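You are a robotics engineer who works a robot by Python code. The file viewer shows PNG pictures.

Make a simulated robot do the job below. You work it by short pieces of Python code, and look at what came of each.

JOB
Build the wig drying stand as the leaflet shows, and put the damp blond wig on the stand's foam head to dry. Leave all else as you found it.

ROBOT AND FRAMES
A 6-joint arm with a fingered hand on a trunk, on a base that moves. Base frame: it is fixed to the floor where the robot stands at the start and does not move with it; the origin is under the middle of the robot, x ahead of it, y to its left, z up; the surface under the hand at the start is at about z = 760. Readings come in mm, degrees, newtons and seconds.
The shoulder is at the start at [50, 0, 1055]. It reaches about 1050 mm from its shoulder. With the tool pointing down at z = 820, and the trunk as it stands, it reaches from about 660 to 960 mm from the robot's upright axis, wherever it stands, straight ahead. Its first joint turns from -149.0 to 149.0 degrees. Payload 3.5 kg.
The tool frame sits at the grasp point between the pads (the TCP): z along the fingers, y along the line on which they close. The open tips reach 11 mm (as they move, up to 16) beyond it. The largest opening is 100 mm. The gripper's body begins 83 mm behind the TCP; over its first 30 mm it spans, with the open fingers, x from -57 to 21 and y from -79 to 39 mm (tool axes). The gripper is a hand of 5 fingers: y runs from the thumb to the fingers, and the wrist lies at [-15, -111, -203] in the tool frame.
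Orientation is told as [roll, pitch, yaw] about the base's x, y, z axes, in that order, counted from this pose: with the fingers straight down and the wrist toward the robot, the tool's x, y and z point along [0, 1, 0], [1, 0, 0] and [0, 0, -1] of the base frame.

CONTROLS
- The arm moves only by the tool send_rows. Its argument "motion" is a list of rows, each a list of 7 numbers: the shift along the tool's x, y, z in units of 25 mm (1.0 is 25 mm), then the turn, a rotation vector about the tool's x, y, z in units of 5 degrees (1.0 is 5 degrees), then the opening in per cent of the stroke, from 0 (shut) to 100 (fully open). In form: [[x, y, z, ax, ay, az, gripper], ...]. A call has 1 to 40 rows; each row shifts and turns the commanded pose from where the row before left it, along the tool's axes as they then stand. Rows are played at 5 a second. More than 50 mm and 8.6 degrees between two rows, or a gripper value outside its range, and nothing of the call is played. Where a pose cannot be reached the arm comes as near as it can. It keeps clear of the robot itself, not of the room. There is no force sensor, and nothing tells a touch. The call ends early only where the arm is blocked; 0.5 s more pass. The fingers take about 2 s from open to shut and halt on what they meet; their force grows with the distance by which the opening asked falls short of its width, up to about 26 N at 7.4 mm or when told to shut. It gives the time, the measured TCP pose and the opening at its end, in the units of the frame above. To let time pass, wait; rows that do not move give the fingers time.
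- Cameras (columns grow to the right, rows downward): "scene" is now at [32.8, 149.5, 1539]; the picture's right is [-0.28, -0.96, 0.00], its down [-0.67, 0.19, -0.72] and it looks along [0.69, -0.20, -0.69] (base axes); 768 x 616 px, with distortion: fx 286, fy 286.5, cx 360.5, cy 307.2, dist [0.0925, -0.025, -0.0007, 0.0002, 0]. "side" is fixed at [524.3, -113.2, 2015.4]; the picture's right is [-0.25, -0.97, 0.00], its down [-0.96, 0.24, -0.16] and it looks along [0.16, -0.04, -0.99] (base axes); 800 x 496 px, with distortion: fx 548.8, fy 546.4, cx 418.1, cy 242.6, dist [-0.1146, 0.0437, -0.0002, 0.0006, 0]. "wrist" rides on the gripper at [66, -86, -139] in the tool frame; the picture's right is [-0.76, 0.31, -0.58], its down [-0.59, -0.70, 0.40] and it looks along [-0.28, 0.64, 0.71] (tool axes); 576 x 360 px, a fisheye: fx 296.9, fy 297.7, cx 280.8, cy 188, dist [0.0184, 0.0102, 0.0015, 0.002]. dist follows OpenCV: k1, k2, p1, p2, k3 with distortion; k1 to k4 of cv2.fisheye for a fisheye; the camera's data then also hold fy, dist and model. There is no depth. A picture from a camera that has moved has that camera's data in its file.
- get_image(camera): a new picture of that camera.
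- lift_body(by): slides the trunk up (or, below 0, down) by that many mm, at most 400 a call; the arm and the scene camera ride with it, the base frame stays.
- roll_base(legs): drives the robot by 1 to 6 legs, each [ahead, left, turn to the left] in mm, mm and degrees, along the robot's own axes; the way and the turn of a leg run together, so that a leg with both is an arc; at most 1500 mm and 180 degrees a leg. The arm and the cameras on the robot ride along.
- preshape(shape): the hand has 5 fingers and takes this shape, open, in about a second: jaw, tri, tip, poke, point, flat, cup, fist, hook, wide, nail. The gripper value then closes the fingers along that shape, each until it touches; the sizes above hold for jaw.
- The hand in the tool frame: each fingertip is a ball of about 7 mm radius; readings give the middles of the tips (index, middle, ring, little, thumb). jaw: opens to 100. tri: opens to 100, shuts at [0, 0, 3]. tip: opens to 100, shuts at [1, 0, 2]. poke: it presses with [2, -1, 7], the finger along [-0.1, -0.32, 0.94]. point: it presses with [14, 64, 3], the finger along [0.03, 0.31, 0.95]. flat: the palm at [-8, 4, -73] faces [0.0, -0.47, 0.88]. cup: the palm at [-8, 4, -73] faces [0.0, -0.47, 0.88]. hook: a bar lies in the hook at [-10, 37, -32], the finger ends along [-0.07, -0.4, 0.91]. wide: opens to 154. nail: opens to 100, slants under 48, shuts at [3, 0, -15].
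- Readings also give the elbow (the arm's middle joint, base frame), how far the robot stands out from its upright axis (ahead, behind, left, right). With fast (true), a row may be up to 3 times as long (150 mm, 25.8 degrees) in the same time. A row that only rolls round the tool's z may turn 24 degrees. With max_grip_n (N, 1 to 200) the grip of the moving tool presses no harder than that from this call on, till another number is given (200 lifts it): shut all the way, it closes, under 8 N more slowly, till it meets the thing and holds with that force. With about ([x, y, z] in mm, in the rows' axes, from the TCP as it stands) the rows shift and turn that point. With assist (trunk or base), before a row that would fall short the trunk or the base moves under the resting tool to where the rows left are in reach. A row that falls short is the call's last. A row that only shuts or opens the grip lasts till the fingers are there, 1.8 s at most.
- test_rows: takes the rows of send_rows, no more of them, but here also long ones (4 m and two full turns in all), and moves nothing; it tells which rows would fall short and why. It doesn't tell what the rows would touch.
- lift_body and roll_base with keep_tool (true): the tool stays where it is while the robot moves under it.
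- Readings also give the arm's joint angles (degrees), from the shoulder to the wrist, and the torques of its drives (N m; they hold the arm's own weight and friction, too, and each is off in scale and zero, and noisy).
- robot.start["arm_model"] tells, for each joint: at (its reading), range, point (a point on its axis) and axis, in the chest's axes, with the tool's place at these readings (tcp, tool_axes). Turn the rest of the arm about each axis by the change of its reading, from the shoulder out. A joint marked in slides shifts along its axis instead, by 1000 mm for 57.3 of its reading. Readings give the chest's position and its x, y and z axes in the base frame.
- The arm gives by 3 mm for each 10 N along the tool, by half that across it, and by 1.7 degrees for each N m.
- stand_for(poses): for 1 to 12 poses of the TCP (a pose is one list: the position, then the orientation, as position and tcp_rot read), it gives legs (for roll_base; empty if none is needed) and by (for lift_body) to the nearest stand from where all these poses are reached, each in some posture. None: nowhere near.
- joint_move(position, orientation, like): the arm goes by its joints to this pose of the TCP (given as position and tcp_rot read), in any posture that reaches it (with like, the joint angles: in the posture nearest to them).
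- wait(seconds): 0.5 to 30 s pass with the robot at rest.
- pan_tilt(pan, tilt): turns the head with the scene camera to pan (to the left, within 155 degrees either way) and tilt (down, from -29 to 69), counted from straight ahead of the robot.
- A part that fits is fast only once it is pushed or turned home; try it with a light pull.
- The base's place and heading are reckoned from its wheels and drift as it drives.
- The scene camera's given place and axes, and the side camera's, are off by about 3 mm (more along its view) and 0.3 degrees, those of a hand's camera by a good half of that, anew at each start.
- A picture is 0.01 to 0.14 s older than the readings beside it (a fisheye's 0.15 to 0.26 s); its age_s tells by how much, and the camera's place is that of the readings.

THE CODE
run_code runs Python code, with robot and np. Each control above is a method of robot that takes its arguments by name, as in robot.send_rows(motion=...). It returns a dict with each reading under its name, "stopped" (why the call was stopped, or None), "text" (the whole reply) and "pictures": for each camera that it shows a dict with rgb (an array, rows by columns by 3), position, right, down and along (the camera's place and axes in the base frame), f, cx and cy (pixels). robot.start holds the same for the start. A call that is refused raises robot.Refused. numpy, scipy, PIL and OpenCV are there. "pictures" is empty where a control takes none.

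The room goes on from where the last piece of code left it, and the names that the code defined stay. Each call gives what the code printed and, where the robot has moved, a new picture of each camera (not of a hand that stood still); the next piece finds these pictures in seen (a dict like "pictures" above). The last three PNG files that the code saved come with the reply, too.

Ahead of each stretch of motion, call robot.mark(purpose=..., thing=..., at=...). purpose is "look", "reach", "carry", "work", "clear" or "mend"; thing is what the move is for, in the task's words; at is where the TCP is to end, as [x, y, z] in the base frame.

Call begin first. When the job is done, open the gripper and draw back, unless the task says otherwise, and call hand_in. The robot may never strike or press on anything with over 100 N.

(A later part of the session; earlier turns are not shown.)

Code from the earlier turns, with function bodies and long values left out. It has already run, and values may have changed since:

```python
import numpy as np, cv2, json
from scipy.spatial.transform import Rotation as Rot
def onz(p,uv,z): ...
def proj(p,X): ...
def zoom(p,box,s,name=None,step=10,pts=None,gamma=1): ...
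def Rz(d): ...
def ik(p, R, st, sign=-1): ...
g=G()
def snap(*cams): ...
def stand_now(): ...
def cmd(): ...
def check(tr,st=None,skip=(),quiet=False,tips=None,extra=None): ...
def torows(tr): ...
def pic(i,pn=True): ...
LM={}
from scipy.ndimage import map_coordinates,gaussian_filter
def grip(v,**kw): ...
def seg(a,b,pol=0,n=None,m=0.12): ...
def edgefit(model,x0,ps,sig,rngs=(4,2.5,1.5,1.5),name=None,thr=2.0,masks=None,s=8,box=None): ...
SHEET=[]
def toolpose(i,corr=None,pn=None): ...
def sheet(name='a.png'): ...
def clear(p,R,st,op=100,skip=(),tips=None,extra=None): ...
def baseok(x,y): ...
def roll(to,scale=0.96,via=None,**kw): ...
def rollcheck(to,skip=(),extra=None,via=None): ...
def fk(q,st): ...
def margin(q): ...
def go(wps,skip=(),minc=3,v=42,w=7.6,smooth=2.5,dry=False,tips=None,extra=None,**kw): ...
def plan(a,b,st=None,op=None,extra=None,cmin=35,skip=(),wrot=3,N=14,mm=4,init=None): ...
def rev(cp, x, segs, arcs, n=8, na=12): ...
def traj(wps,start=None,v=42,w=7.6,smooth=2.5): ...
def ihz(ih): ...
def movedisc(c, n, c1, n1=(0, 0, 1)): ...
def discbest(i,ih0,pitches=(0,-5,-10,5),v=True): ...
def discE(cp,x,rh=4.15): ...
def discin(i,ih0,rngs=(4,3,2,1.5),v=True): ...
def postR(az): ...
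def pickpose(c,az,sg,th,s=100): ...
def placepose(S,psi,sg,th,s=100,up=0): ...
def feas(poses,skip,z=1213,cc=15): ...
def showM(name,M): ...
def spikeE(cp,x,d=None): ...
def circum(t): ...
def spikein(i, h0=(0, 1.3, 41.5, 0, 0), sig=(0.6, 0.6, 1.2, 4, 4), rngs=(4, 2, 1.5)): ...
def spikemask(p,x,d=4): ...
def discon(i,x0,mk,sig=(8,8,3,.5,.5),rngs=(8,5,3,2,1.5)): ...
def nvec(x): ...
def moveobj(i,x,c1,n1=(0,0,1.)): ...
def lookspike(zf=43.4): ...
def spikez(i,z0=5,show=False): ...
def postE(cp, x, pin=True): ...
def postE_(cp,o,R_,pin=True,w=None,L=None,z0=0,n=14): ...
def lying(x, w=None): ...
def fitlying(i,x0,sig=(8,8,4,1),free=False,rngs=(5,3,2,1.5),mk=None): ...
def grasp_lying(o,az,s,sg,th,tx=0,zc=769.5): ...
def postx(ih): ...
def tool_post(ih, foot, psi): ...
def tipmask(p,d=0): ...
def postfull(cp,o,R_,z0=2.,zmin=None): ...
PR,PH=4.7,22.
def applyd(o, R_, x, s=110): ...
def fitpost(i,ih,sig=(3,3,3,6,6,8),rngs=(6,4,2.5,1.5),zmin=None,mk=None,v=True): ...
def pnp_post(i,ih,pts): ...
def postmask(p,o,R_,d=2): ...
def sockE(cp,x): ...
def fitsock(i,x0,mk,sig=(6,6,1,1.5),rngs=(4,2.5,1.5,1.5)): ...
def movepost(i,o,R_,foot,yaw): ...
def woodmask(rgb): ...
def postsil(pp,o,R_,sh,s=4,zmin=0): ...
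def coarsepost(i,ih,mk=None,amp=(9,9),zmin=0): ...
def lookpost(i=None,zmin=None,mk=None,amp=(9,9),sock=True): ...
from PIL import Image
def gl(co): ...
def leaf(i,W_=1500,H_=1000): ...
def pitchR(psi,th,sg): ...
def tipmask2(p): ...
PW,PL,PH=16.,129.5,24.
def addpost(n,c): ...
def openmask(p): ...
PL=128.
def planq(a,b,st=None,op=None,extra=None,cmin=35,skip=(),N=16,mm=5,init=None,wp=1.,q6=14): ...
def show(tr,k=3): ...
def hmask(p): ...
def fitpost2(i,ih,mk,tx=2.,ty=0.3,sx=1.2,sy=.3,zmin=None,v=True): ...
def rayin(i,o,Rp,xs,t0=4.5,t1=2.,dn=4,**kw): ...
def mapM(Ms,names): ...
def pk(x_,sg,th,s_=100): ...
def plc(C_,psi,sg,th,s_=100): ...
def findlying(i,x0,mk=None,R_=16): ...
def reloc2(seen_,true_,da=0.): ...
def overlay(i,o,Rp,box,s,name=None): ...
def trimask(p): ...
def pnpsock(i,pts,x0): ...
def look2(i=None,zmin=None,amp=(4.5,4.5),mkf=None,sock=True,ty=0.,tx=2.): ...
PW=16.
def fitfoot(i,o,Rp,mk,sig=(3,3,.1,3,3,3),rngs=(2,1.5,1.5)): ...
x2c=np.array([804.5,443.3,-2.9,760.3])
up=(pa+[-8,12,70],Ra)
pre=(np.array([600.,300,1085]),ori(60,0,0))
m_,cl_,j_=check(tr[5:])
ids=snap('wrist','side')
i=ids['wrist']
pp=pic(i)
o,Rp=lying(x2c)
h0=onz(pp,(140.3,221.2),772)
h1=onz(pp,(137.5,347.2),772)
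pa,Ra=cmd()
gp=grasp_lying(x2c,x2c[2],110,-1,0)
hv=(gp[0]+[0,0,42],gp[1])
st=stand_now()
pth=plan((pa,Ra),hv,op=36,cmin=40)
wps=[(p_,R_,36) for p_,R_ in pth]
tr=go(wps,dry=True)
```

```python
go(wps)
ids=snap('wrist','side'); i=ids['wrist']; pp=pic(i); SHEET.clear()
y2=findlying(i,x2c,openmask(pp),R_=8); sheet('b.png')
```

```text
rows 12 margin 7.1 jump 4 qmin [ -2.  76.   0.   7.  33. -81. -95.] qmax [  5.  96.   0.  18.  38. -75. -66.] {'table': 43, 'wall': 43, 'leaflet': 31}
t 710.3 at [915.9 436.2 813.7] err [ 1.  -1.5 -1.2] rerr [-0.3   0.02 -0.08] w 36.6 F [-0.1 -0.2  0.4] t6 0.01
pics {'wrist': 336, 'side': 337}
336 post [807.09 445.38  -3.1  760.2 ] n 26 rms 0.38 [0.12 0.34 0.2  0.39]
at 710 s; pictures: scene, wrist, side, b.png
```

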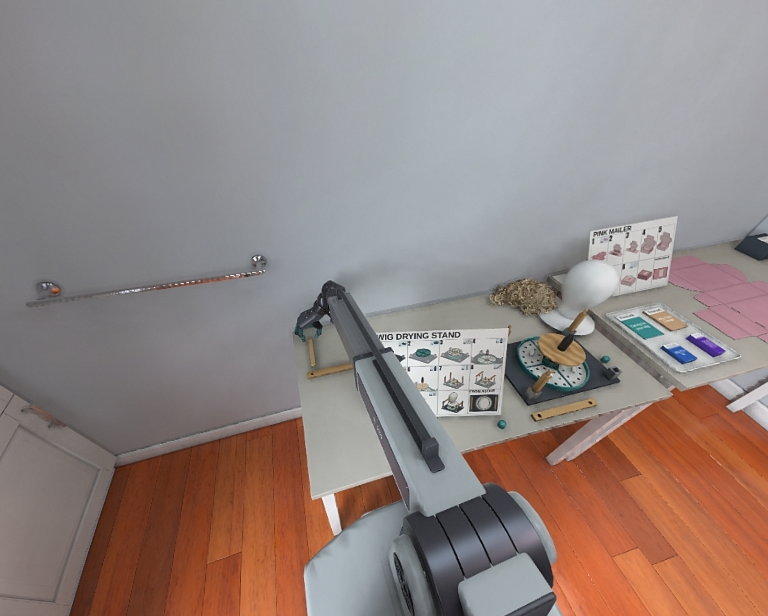

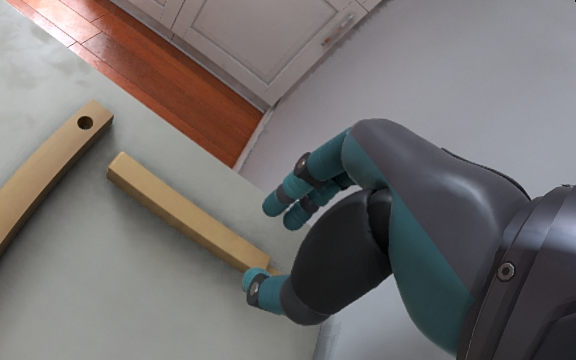

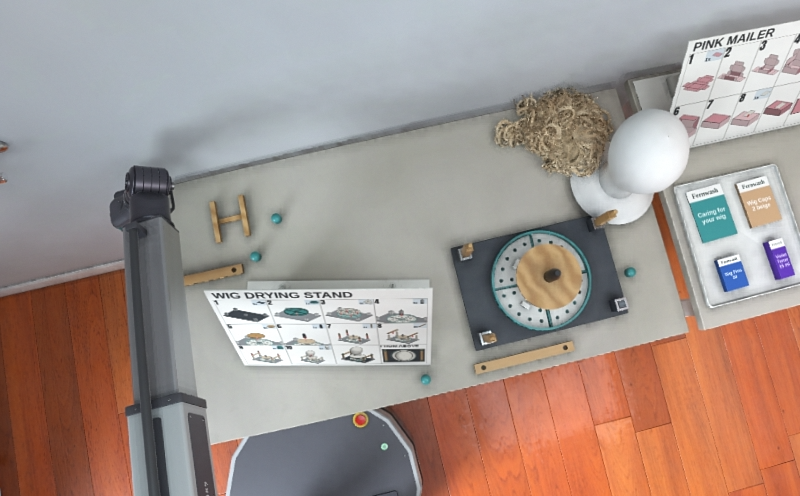

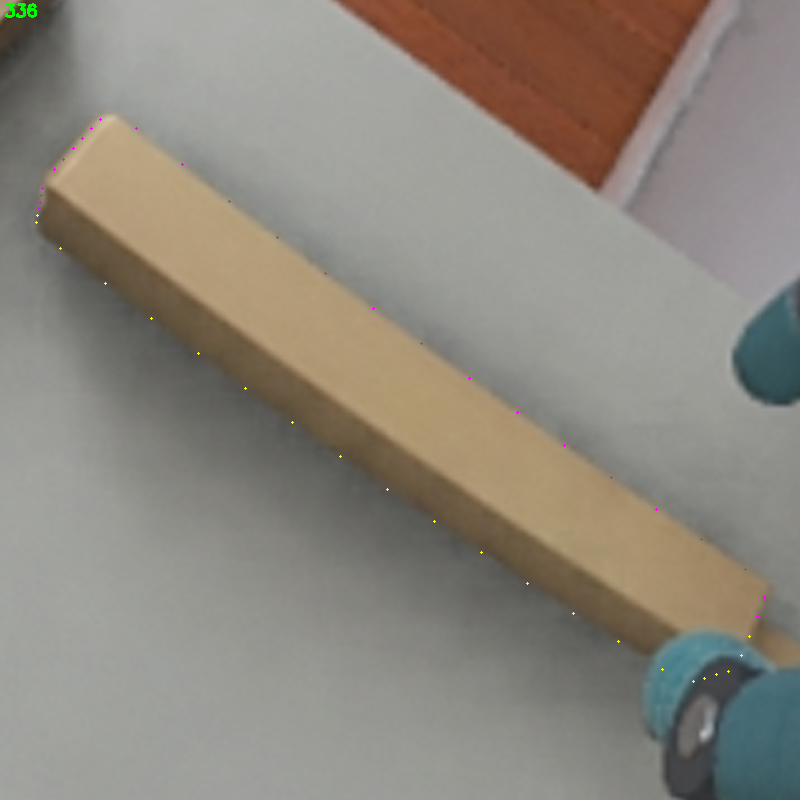

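```python
gp=grasp_lying(y2,y2[2],109,-1,0,zc=769.2); tgt=gp[0]-np.array([.7,-1.1,-.8]); g.hold=0
go([(tgt+[0,0,14],gp[1],32,14),(tgt,gp[1],26,7)],skip=('table',),smooth=1.5)
ia=snap('wrist')['wrist']
g.hold=1; grip(0,max_grip_n=9)
i=snap('wrist')['wrist']; SHEET.clear()
ya=fitlying(ia,y2,mk=trimask(pic(ia)),rngs=(3,2,1.5),sig=(4,4,2,.3)); yb=fitlying(i,ya,mk=trimask(pic(i)),rngs=(4,3,2,1.5),sig=(4,4,2,.3)); sheet('b.png')
T,R=toolpose(i); o,Rp=lying(yb); g.ih0=(R.T@(o-T),R.T@Rp); print(g.ih0,((np.array(g.last['fingertips'])-g.ih0[0])@g.ih0[1]).round(1))
```

```text
rows 6 margin 4.8 jump 1 qmin [ -2.  73.   0.  18.  38. -75. -97.] qmax [ -2.  75.   0.  18.  39. -73. -95.] {'wall': 43, 'leaflet': 29}
t 712.1 at [916.  440.3 772. ] err [ 0.3 -0.2 -1.4] rerr [-0.3   0.02  0.12] w 25.1 F [ 0.3  0.4 -0.7] t6 0.01
pics {'wrist': 338}
t 713.4 at [916.  440.2 772.4] err [ 0.3 -0.3 -1. ] rerr [-0.3   0.02  0.12] w 12.6 F [ 0.4  0.1 -0.1] t6 -0.01
  tips [[9.4, 14.5, 4.2], [-9.4, 11.8, 4.2], [-22.2, -17.0, -42.0], [-33.4, -14.8, -50.6], [1.0, -13.6, 2.9]]
pics {'wrist': 339}
338 post [807.02 444.38  -3.07 760.23] n 33 rms 0.36 [0.14 0.26 0.18 0.29]
339 post [806.9  443.5   -3.72 760.2 ] n 33 rms 0.42 [0.17 0.26 0.19 0.29]
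(array([109.11,  -2.39,   4.21]), array([[-0.  ,  0.01, -1.  ],
       [-0.01, -1.  , -0.01],
       [-1.  ,  0.01,  0.  ]])) [[ -0.1 -18.2  99.5]
 [ -0.1 -15.7 118.3]
 [ 46.3  12.7 131.5]
 [ 54.9  10.3 142.7]
 [  1.4   9.8 108.2]]
at 713 s; pictures: scene, wrist, side, b.png
```

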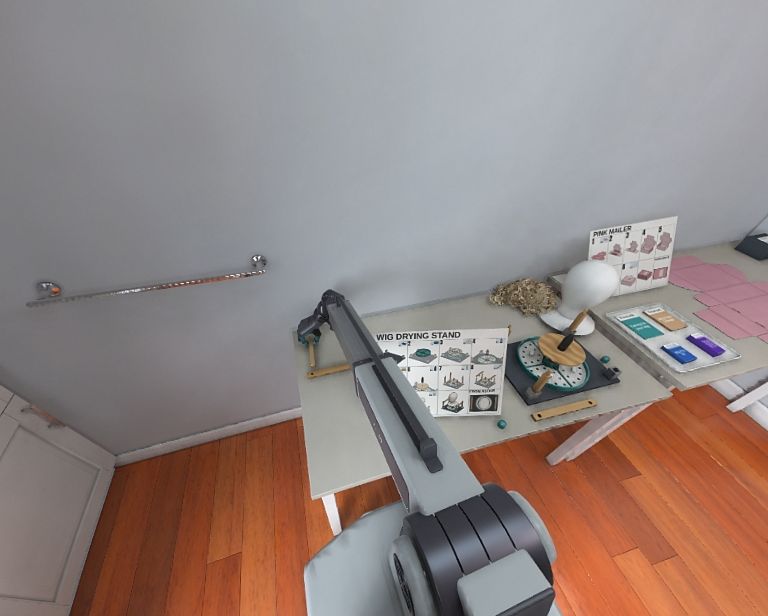

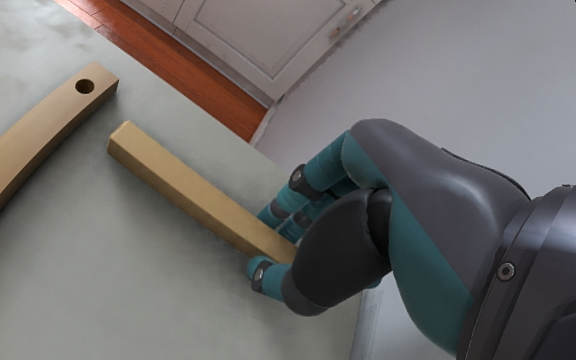

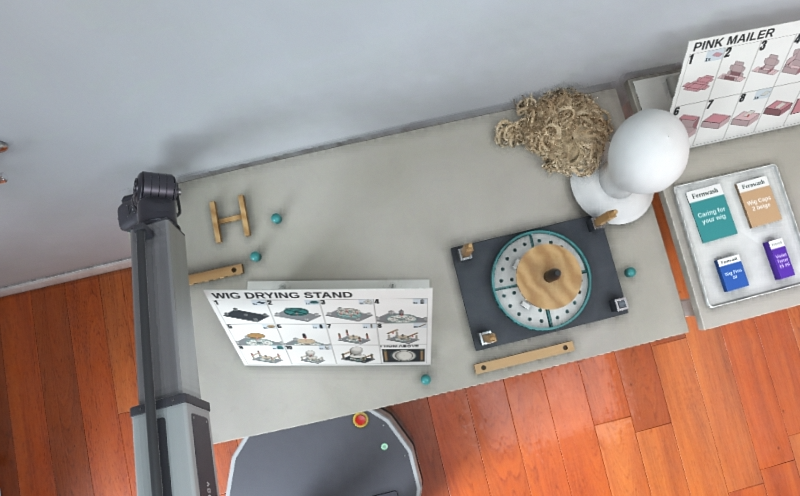

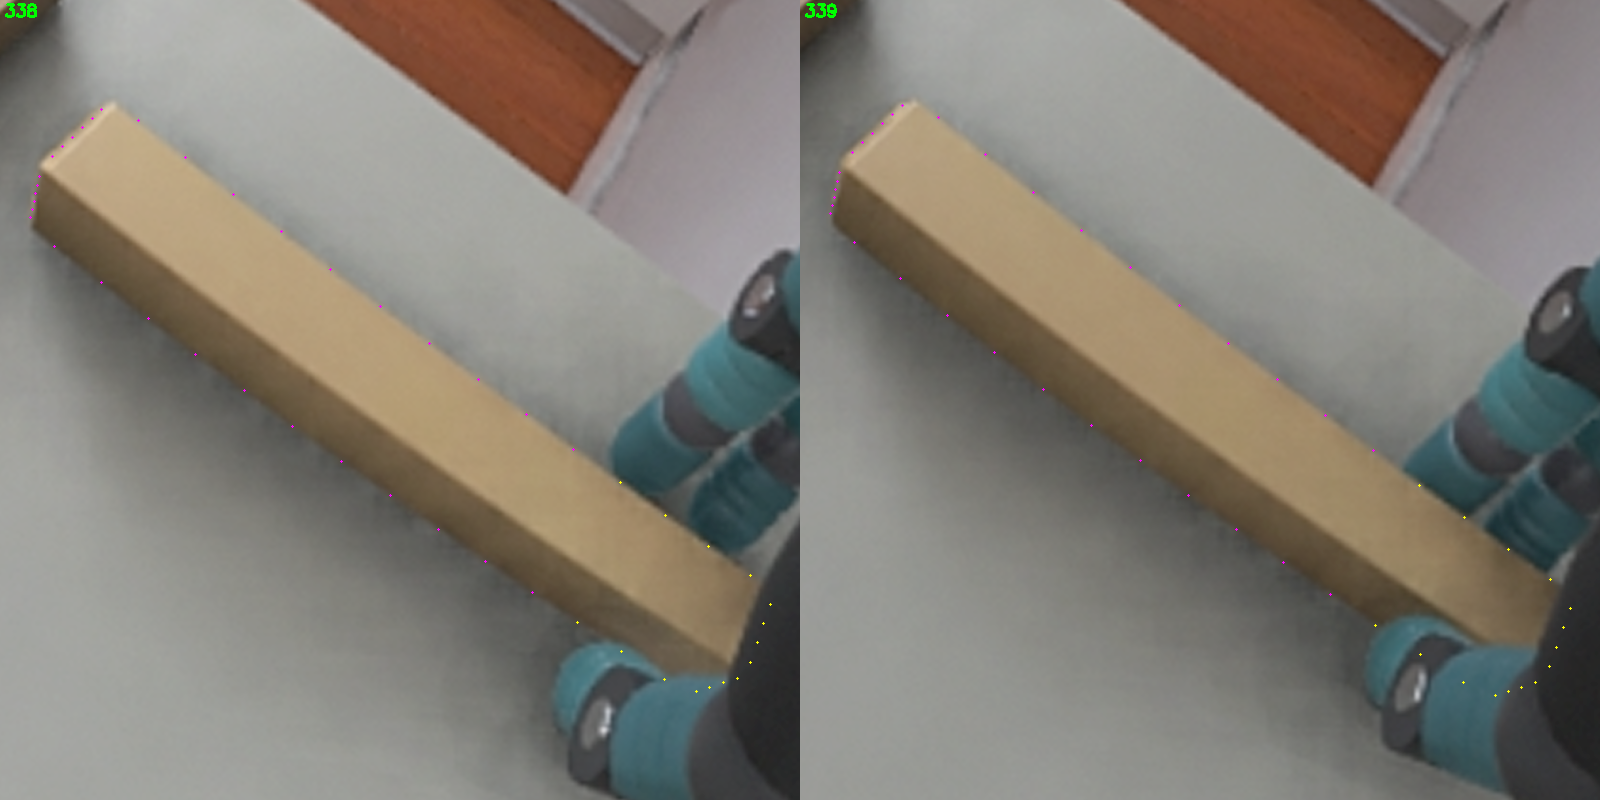

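```python
g.ih0=(g.ih0[0]+[0,1.5,1.5],g.ih0[1]); ex=postx(g.ih0); pa,Ra=cmd(); st=stand_now(); S3=[-100,-50,st[2],st[3]]
hv=tool_post(g.ih0,(468.5,-561,830),-91); hv2=(hv[0]+[0,0,25],hv[1]); up=(pa+[-5,0,45],Ra)
print(ik(*up,st)[0].round(),ik(*hv2,S3)[0].round())
for q in ([15,100,0,5,-30,-70,-40],[20,98,0,6,-60,-60,-10],[25,98,0,6,-90,-50,20],[12,100,0,7,-60,-60,-10]):
    p_,R_=fk(np.array(q,float),st); cl={}
    for s_ in np.linspace(0,1.04,20):
        d=(np.array(S3[:2])-st[:2])*s_
        for k,v in clear(p_+[*d,0],R_,np.array(st)+[*d,0,0],16,(),None,ex).items(): cl[k]=min(cl.get(k,1e9),v)
    print(q,p_.round(),'post axis',(R_@g.ih0[1][:,2]).round(2),'z',R_[:,2].round(2),{k:round(v) for k,v in cl.items() if v<90})
```

```text
[ -2.  76.   0.  17.  38. -75. -95.] [  36.   66.    0.    5. -141.  -30.   54.]
[15, 100, 0, 5, -30, -70, -40] [ 747.   17. 1130.] post axis [ 0.32 -0.66  0.67] z [-0.26 -0.75 -0.61] {'leaflet': 19, 'struts': 88}
[20, 98, 0, 6, -60, -60, -10] [ 738. -104. 1191.] post axis [-0.13 -0.4   0.91] z [-0.36 -0.83 -0.42] {}
[25, 98, 0, 6, -90, -50, 20] [ 725. -174. 1286.] post axis [-0.46 -0.03  0.89] z [-0.31 -0.93 -0.19] {}
[12, 100, 0, 7, -60, -60, -10] [ 806.  -24. 1217.] post axis [-0.11 -0.4   0.91] z [-0.23 -0.88 -0.42] {}
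at 713 s; pictures: none, as the robot has not moved
```

```python
via=fk(np.array([21,95,0,5,-55,-62,-15.]),st); d=np.r_[np.array(S3[:2])-st[:2],0]; print(via[0])
pth=planq(up,via,op=16,extra=ex,cmin=45); wps=[(up[0],Ra,0,18)]+[(p_,R_,0) for p_,R_ in pth]
g.hold=0; tr=go(wps,dry=True,extra=ex,skip=('table',),w=6.5); show(tr,2)
cl={}
for s_ in np.linspace(0,1.04,20):
    for k,v in clear(via[0]+d*s_,via[1],np.array(st)+np.r_[d*s_,0],16,(),None,ex).items(): cl[k]=min(cl.get(k,1e9),v)
print({k:round(v) for k,v in cl.items() if v<120})
p2=planq((via[0]+d,via[1]),hv2,st=S3,op=16,extra=ex,cmin=40); print([np.round(p_).astype(int).tolist() for p_,R_ in p2[::2]])
```

```text
[ 708.98  -98.42 1138.5 ]
planq cost 2.0 viol 0.0 [-5.  3. -3. -1. -3.  0. -1.  0.  0. -1.  0. -0. -1.  0. -0. -0. -0. -0.]
rows 24 margin 5.3 jump 6 qmin [ -2.  73.   0.   5. -55. -75. -96.] qmax [ 21.  95.   0.  18.  39. -62. -15.] {'wall': 43, 'leaflet': 29, 'rail2': 19}
[[915, 441, 777], [912, 440, 804], [903, 414, 838], [892, 364, 871], [879, 306, 905], [862, 244, 935], [842, 182, 964], [819, 122, 996], [795, 64, 1031], [769, 7, 1067], [739, -49, 1105], [713, -93, 1134]]
[[39, -73, -96], [38, -75, -95], [30, -75, -89], [18, -75, -81], [7, -75, -72], [-1, -74, -64], [-10, -73, -55], [-18, -72, -47], [-27, -70, -39], [-36, -68, -31], [-46, -65, -23], [-54, -62, -16]]
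{'leaflet': 35, 'struts': 94, 'spk2': 111}
planq cost 0.2 viol 0.0 [-2. -2. -1.  1.  0.  0. -0.  0.  0.  0. -0. -0. -0. -0. -0.  0.  0.  0.]
[[494, -458, 1129], [492, -475, 1111], [490, -491, 1092], [487, -506, 1074], [485, -520, 1053], [482, -531, 1032], [479, -540, 1010], [476, -548, 988], [471, -555, 964]]
at 713 s; pictures: none, as the robot has not moved
```

```python
via=fk(np.array([21,96.3,0,5,-55,-62,-15.]),st)
pth=planq(up,via,op=16,extra=ex,cmin=45); wps=[(up[0],Ra,0,18)]+[(p_,R_,0) for p_,R_ in pth]
robot.mark(purpose='carry',thing='fourth wooden post to the front right socket',at=list(map(float,hv[0]-[0,0,54])))
g.hold=0; go(wps,extra=ex,skip=('table',),w=6.5)
print(g.last['fingertips']); assert g.last['gripper_width']>3
assert rollcheck((-100,-50),extra=ex)>25
roll((-100,-50),scale=0.98)
ids=snap('wrist','side','scene'); i=ids['wrist']; pp=pic(i)
X_=np.array([[c_[0],c_[1],z] for c_ in ((474.5,-251),(664,-254.3),(658.7,-564),(468.5,-561)) for z in (816,905,929)]+[[566.7,-408.6,940]])
zoom(pp,(0,0,400,360),3,'a.png',20,pts=proj(pp,X_)); zoom(pic(ids['scene']),(330,240,520,420),6,'b.png',20,pts=proj(pic(ids['scene']),X_));
```

```text
planq cost 2.0 viol 0.0 [-4.  3. -3. -1. -3.  0. -1.  0.  0. -1.  0. -0. -1.  0. -0. -0. -0. -0.]
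rows 24 margin 5.3 jump 6 qmin [ -2.  73.   0.   5. -55. -76. -96.] qmax [ 21.  96.   0.  18.  39. -62. -15.] {'wall': 43, 'leaflet': 29, 'rail2': 19}
t 718.7 at [ 712.3 -101.  1151.9] err [ 2.  -2.1 -1.4] rerr [0.21 0.06 0.08] w 10.2 F [ 0.  -0.5 -0.2] t6 -0.06
[[7.9, 12.6, 3.5], [-8.9, 9.4, 4.3], [-23.2, -18.4, -56.2], [-31.8, -17.4, -63.0], [0.0, -15.4, 3.1]]
roll clear {'leaflet': 45}
stand 14 [-103.4  -52.5    0.3 1213.3] None
t 721.9 at [ 497.1 -449.1 1152.1] err [0. 0. 0.] rerr [0. 0. 0.] w 10.1 F [ 0.2  0.4 -0.1] t6 -0.06
pics {'wrist': 340, 'side': 341, 'scene': 342}
at 722 s; pictures: scene, wrist, side, a.png, b.png
```

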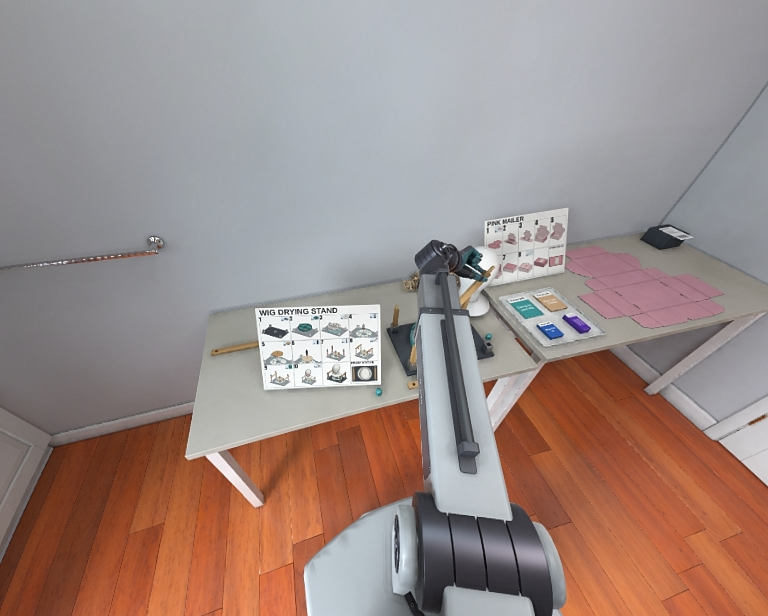

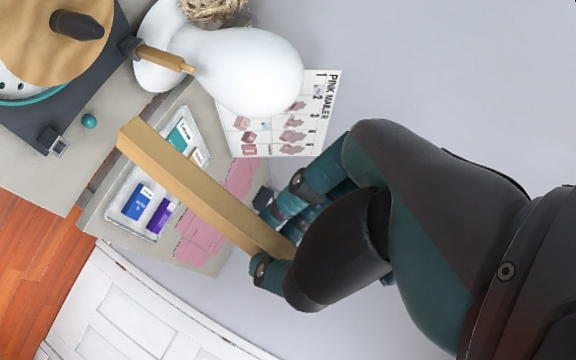

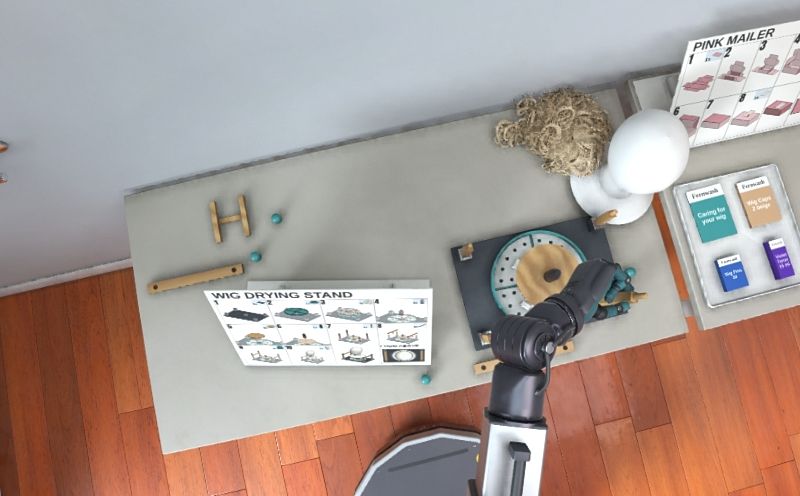

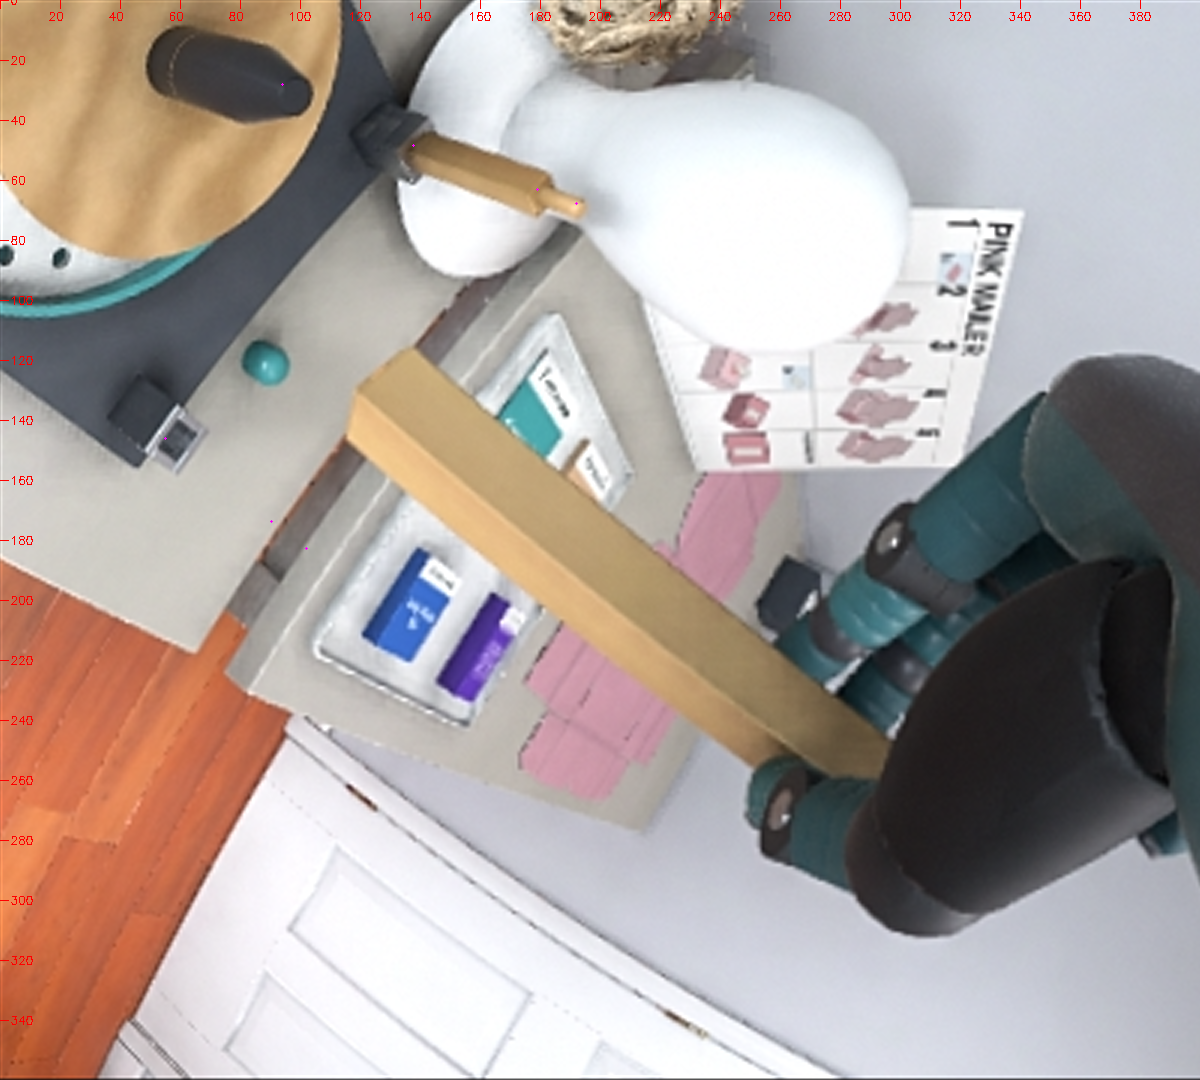

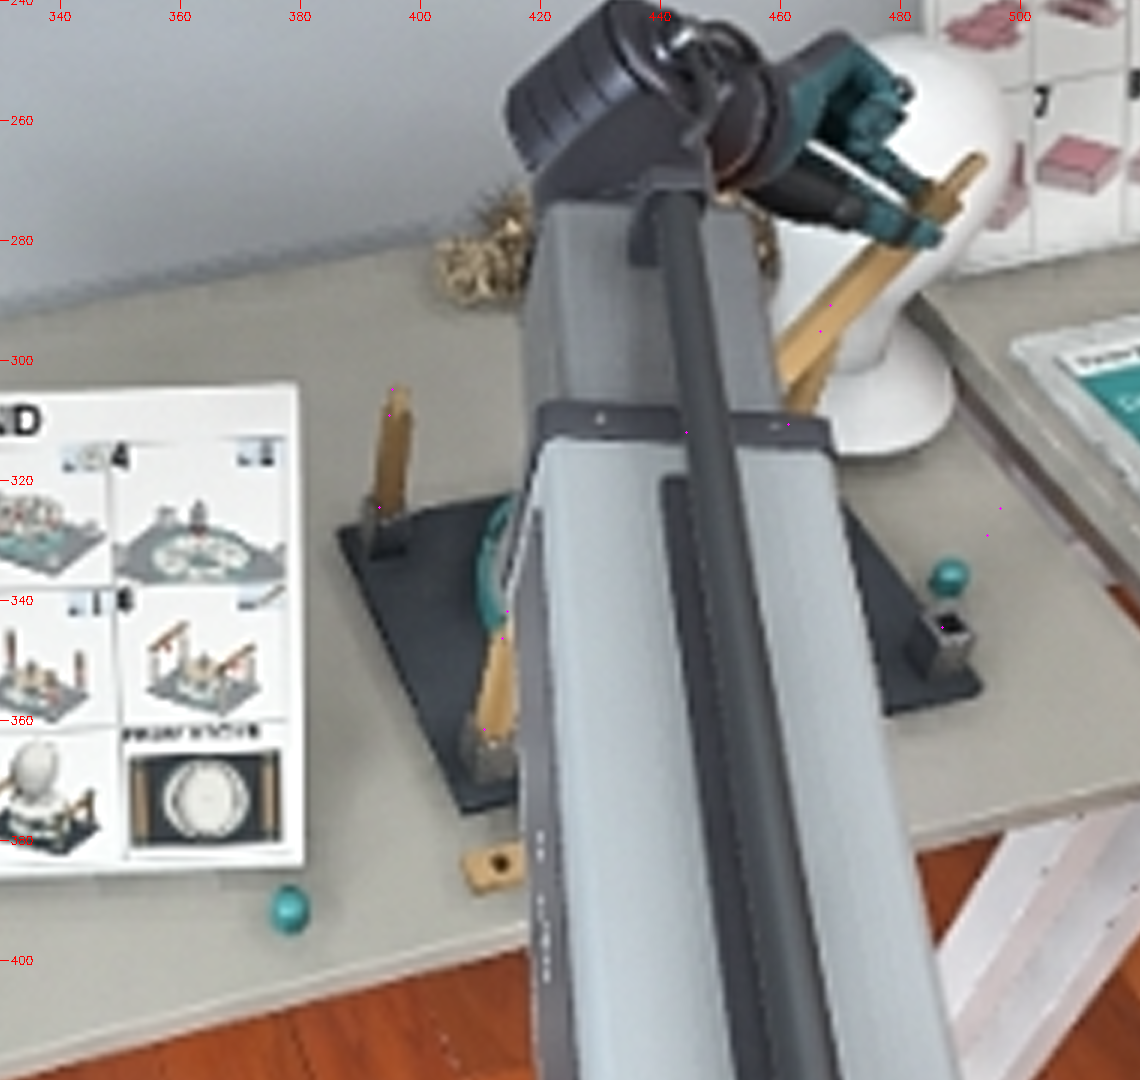

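```python
CH=1.5
def postfull(cp,o,R_,z0=None,zmin=None):
    h=PW/2; v=R_.T@(np.array(cp)-o); vis={(1,0):v[0]>h,(-1,0):v[0]<-h,(0,1):v[1]>h,(0,-1):v[1]<-h}; E=[]; za=CH if zmin is None else zmin
    for a in (1,-1):
        for b in (1,-1):
            if vis[a,0] or vis[0,b]: E.append(seg((a*h,b*h,za),(a*h,b*h,PL),0,24,m=.03))
    for (a,b),s in vis.items():
        e0,e1=np.array([a*h-b*h,b*h+a*h]),np.array([a*h+b*h,b*h-a*h])
        if s and zmin is None:
            if a*v[0]+b*v[1]-h-(v[2]-CH)>0: k=(h-CH)/h; E.append(seg((*(e0*k),0),(*(e1*k),0),0,8,m=.12))
            else: E.append(seg((*e0,CH),(*e1,CH),0,8,m=.15))
        if s: E.append(seg((*e0,PL),(*e1,PL),0,6,m=.15))
    E.append(rev(v,[0,0,0,0,0],[(PL+4,PR,PL+PH-3,PR,0)],[],n=6)); return np.vstack(E)
PL=129.
c_=onz(pp,(58.8,146),816); print(c_); g.xs=np.r_[c_,-1.]
o,Rp,xs_=look2(i,amp=(7.5,7.5),ty=-1.5)
# check the chamfer model on the two contact pictures of the third post
for k,x0 in ((324,(485,-259,816)),(327,(480,-248,817.3))):
    SHEET.clear(); _=fitfoot(k,np.array(x0,float),Rot.from_rotvec(np.radians([-1.5,-1,0])).as_matrix()@Rz(88),trimask(pic(k)),sig=(4,4,4,3,3,3))
```

```text
[ 471.87 -566.74  816.  ]
coarse [-0.5  0.  -1.5 -3.   0.   6. ] 3196
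340 post foot [ 504.33 -404.72 1050.6 ] lean [ -5.3  -24.75] yaw -27.6 n 71 rms 0.22 d [ 1.1 -1.3 -0.4 -0.3  1.2 -7.4] sd [1.02 0.49 0.31 0.46 0.85 0.33] tips in post [[2.0, -12.5, 100.9], [1.1, 14.2, 112.4]]
340 post foot [ 504.58 -406.32 1049.49] lean [ -5.68 -21.8 ] yaw -27.5 n 70 rms 0.26 tips in post [[-1.1, -14.5, 100.9], [-2.7, 11.8, 113.2]] ih [110.8   7.6   8.6]
340 socket [ 471.15 -567.89  815.7    -0.91] n 67 rms 0.24 [0.11 0.81 0.97 0.61]
foot - socket [ 33.43 161.57 233.79] ray [-0.01 -0.64 -0.77]
324 foot [ 476.44 -242.94  820.62] lean [ 3.63 -6.53] yaw 1.8 rms 0.45 tips [[3.6, -3.1, 86.5], [3.1, -2.2, 104.2], [5.4, 17.5, 92.2]] [2.13 3.3  1.23 2.43 1.15 2.46]
327 foot [ 475.25 -240.7   820.86] lean [ 0.1  -0.77] yaw 1.2 rms 0.45 tips [[2.9, -5.4, 85.6], [-0.7, -5.6, 104.2], [1.7, 15.5, 93.6]] [2.18 3.51 1.38 2.5  1.17 2.96]
at 722 s; pictures: b.png
```

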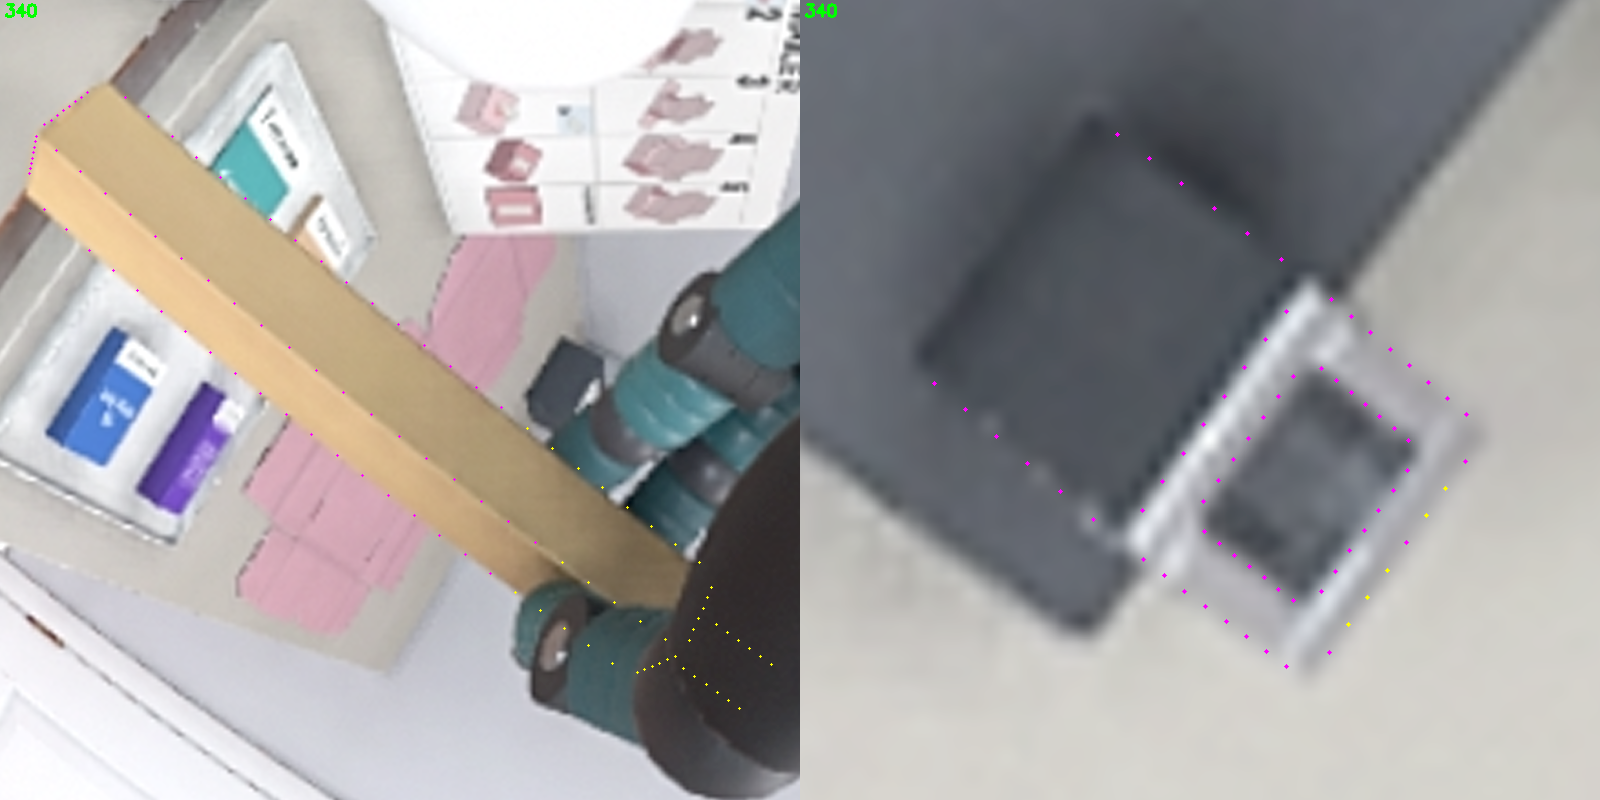

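```python
h=coarsepost(i,g.ih0,trimask(pp),(7.5,7.5)); o,Rp,h=fitpost(i,h,rngs=(2,1.5,1.5),sig=(1.5,1.5,1.5,2,2,4),mk=trimask(pp)); g.ih0=h; print(h)
reloc2((471.3,-567.5),(468.5,-561),0); g.xs=np.array([468.5,-561,816,-1.])
ex=postx(g.ih0); pa,Ra=cmd(); hv=tool_post(g.ih0,(468.5,-561,824),-91); hv2=(hv[0]+[0,0,30],hv[1])
pth=planq((pa,Ra),hv2,op=16,extra=ex,cmin=40); wps=[(p_,R_,0) for p_,R_ in pth]+[(hv[0],hv[1],0,12)]
g.hold=2; tr=go(wps,dry=True,extra=ex,skip=('sockets',),w=6.5); show(tr,2)
print(clear(hv[0]-[0,0,49],hv[1],stand_now(),30)['column'],margin(ik(hv[0]-[0,0,49],hv[1],stand_now())[0]))
```

```text
coarse [-0.5  0.  -1.5 -3.   0.   6. ] 3196
340 post foot [ 504.33 -404.72 1050.6 ] lean [ -5.3  -24.75] yaw -27.6 n 71 rms 0.22 d [ 1.1 -1.3 -0.4 -0.3  1.2 -7.4] sd [1.02 0.49 0.31 0.46 0.85 0.33] tips in post [[2.0, -12.5, 100.9], [1.1, 14.2, 112.4]]
(array([110.6 ,   6.65,   6.9 ]), array([[ 0.02,  0.07, -1.  ],
       [ 0.02, -1.  , -0.07],
       [-1.  , -0.02, -0.02]]))
corr [ 5.29  3.56 -1.58] stand [-106.2  -46.     0.3 1213.3]
planq cost 0.2 viol 0.0 [-2. -3. -1.  1.  0.  0. -0.  0.  0.  0. -0. -0. -0. -0. -0.  0.  0.  0.]
rows 14 margin 21.3 jump 14 qmin [  21.   64.    0.    5. -143.  -61.  -13.] qmax [ 37.  95.   0.   5. -57. -26.  54.] {'table': 60, 'tray': 67, 'column': 56}
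[[494, -447, 1148], [491, -478, 1115], [486, -515, 1064], [477, -543, 1004], [470, -556, 957], [470, -556, 937], [470, -556, 935]]
[[-57, -61, -13], [-71, -53, -1], [-94, -42, 18], [-121, -32, 37], [-140, -26, 51], [-142, -27, 54], [-143, -28, 54]]
24.27668499244146 17.012043121180312
at 722 s; pictures: none, as the robot has not moved
```

```python
go(wps,extra=ex,skip=('sockets',),w=6.5)
ids=snap('wrist','side'); i=ids['wrist']; pp=pic(i); print(g.last['fingertips'])
u=np.round(proj(pic(ids['side']),np.array([[468.5,-561,860]])).ravel())
Image.fromarray(np.hstack([zoom(pp,(90,100,155,165),12,None,10,gamma=.8,pts=proj(pp,sockE(pp['position'],g.xs)[:,:3])),zoom(pic(ids['side']),(u[0]-22,u[1]-15,u[0]+22,u[1]+15),26,None,5,gamma=.8)[:780]])).save('a.png')
```

```text
rows 14 margin 21.3 jump 14 qmin [  21.   64.    0.    5. -143.  -61.  -13.] qmax [ 37.  95.   0.   5. -57. -26.  54.] {'table': 60, 'tray': 67, 'column': 56}
t 724.7 at [ 469.8 -555.2  935.9] err [0.1 0.9 1. ] rerr [-0.12  0.14  0.16] w 10.1 F [-2.9  3.  -0.1] t6 -0.08
pics {'wrist': 343, 'side': 344}
[[9.1, 12.0, 3.3], [-8.9, 9.4, 4.3], [-23.2, -18.4, -56.2], [-31.8, -17.4, -63.0], [-0.5, -15.4, 3.5]]
at 725 s; pictures: scene, wrist, side, a.png
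```

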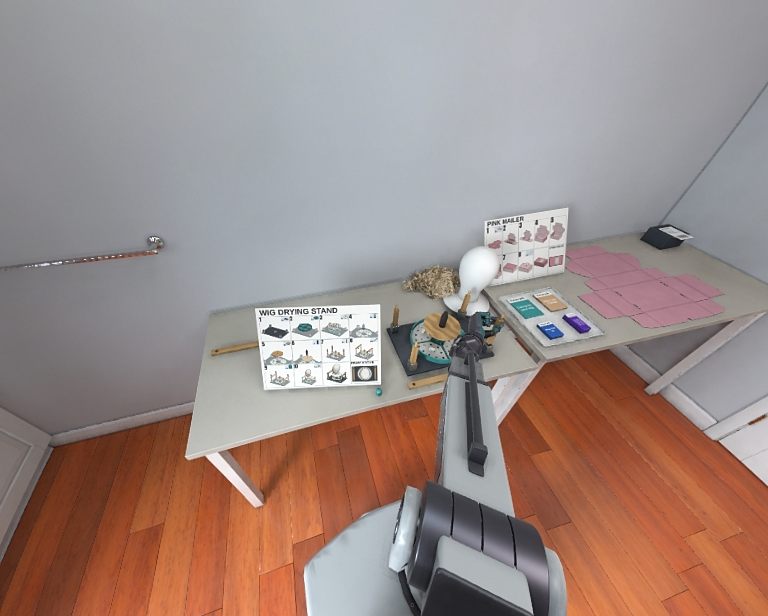

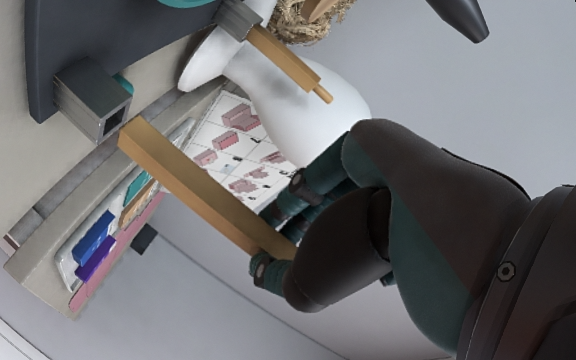

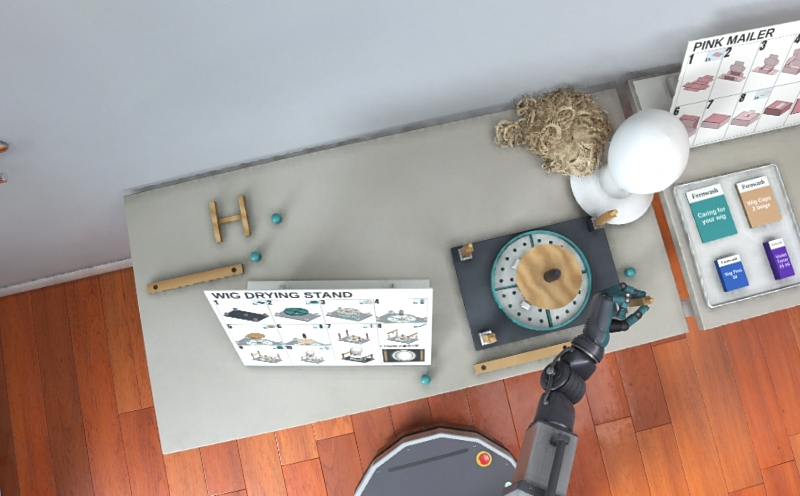

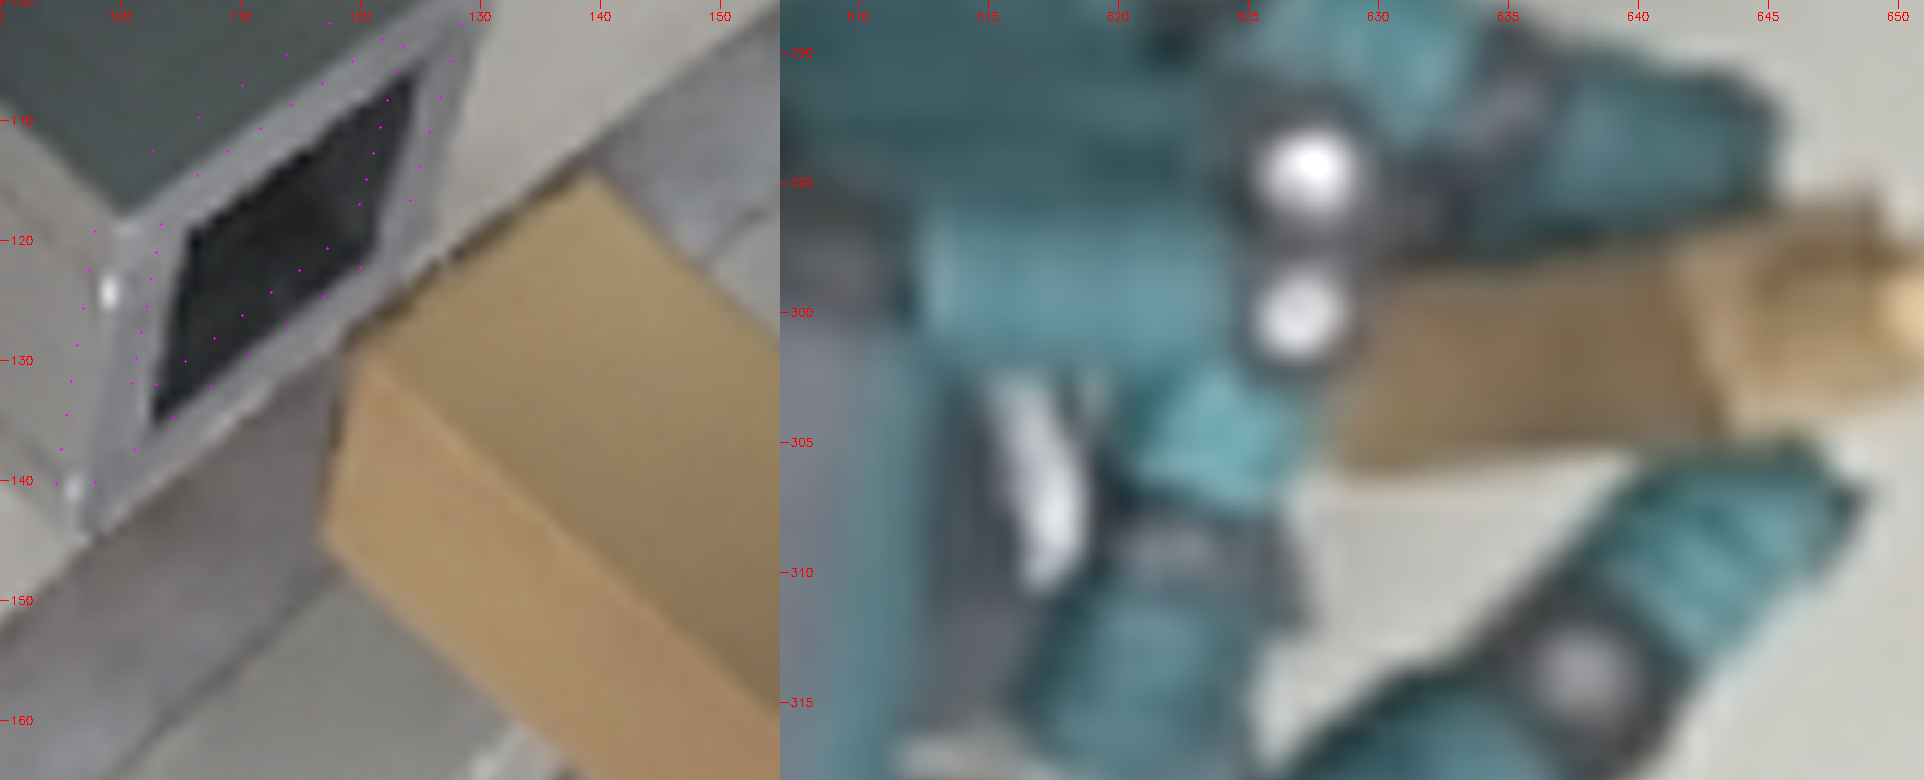

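```python
SHEET.clear(); z0m=lambda p:np.zeros(p['rgb'].shape[:2],np.uint8)
ss=fitsock(337,np.array([468.5,-561,816,-1.]),z0m(pic(337)),rngs=(2,1.5,1.5),sig=(3,3,.1,.5))
def joint(iw,isd,ss,h,xs0,smask=None):
    pp=pic(iw); mk=trimask(pp); T,R=toolpose(iw); h=coarsepost(iw,h,mk,(4.5,4.5)); o,Rp,h=fitpost(iw,h,rngs=(2,1.5,1.5),sig=(1.5,1.5,1.5,2,2,4),mk=mk); SHEET.pop()
    xs1=fitsock(iw,xs0,mk|postmask(pp,o,Rp,1),rngs=(2,1.5,1.5),sig=(3,3,1,1)); print('wrist only: foot - socket',(o-xs1[:3]).round(2))
    p2=dict(pic(isd)); p2['position']=np.array(p2['position'])+xs1[:3]-ss[:3]
    a_=gaussian_filter(p2['rgb'].astype(float),(.5,.5,0)); m2=((a_[...,1]>a_[...,0]*1.08)|(a_.max(2)<75)).astype(np.uint8); m2=cv2.dilate(m2,np.ones((3,3),np.uint8))
    if smask is not None: cv2.fillPoly(m2,[np.array(smask,np.int32)],1)
    Es=[postfull(p_['position'],o,Rp) for p_ in (pp,p2)]
    def pose(x): return o+x[:3],Rot.from_rotvec(np.radians(x[3:])).as_matrix()@Rp
    def model(x,k): o2,R2=pose(x); E0=Es[k]; return np.c_[E0[:,:3]@R2.T+o2,E0[:,3:6]@R2.T,E0[:,6]]
    x=edgefit(model,np.zeros(6),[pp,p2],(4,4,4,3,3,3),rngs=(1.5,1.5,1.5),box=800,masks=[mk,m2],thr=1.5); o2,R2=pose(x); h=(R.T@(o2-T),R.T@R2)
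    dr=xs1[:3]-np.array(pp['position']); print('joint: foot - socket',(o2-xs1[:3]).round(2),'lean',np.degrees(R2[:2,2]).round(2),'yaw %.1f'%((np.degrees(np.arctan2(R2[1,0],R2[0,0]))+45)%90-45),'rms %.2f'%g.fit['rms'],g.fit['sd'].round(2),'ray',(dr/np.linalg.norm(dr)).round(2)); g.ihp=h; g.i=iw
    return o2,R2,xs1
xs0=pnpsock(i,[((-1,1),(99.5,118.8)),((-1,-1),(96,146))],g.xs)
o,Rp,xs_=joint(i,ids['side'],ss,g.ih0,xs0,smask=[(605,285),(630,285),(630,320),(605,320)]); sheet('b.png')
```

```text
337 socket [ 468.47 -560.09  816.     -1.14] n 67 rms 0.18 [0.14 0.18 0.1  0.46]
pnp [ 469.59 -564.54  816.39   -0.81] 0.36
coarse [-2.   0.  -0.5 -2.2  2.6  0. ] 3141
343 post foot [ 471.19 -563.45  825.6 ] lean [-1.65  1.55] yaw 0.3 n 71 rms 0.40 d [ 1.6  0.6  1.1  0.4 -1.3  1.1] sd [1.01 0.63 0.41 0.6  0.94 0.34] tips in post [[2.4, -12.9, 100.1], [1.7, 13.4, 112.4]]
343 socket [ 468.63 -562.28  817.45    0.06] n 66 rms 0.35 [0.43 0.7  0.3  0.71]
wrist only: foot - socket [ 2.56 -1.17  8.15]
joint: foot - socket [ 2.62 -1.13  8.17] lean [-1.61  1.32] yaw 0.3 rms 0.43 [0.47 0.7  0.26 0.37 0.24 0.34] ray [ 0.5  -0.8  -0.34]
at 725 s; pictures: b.png
```

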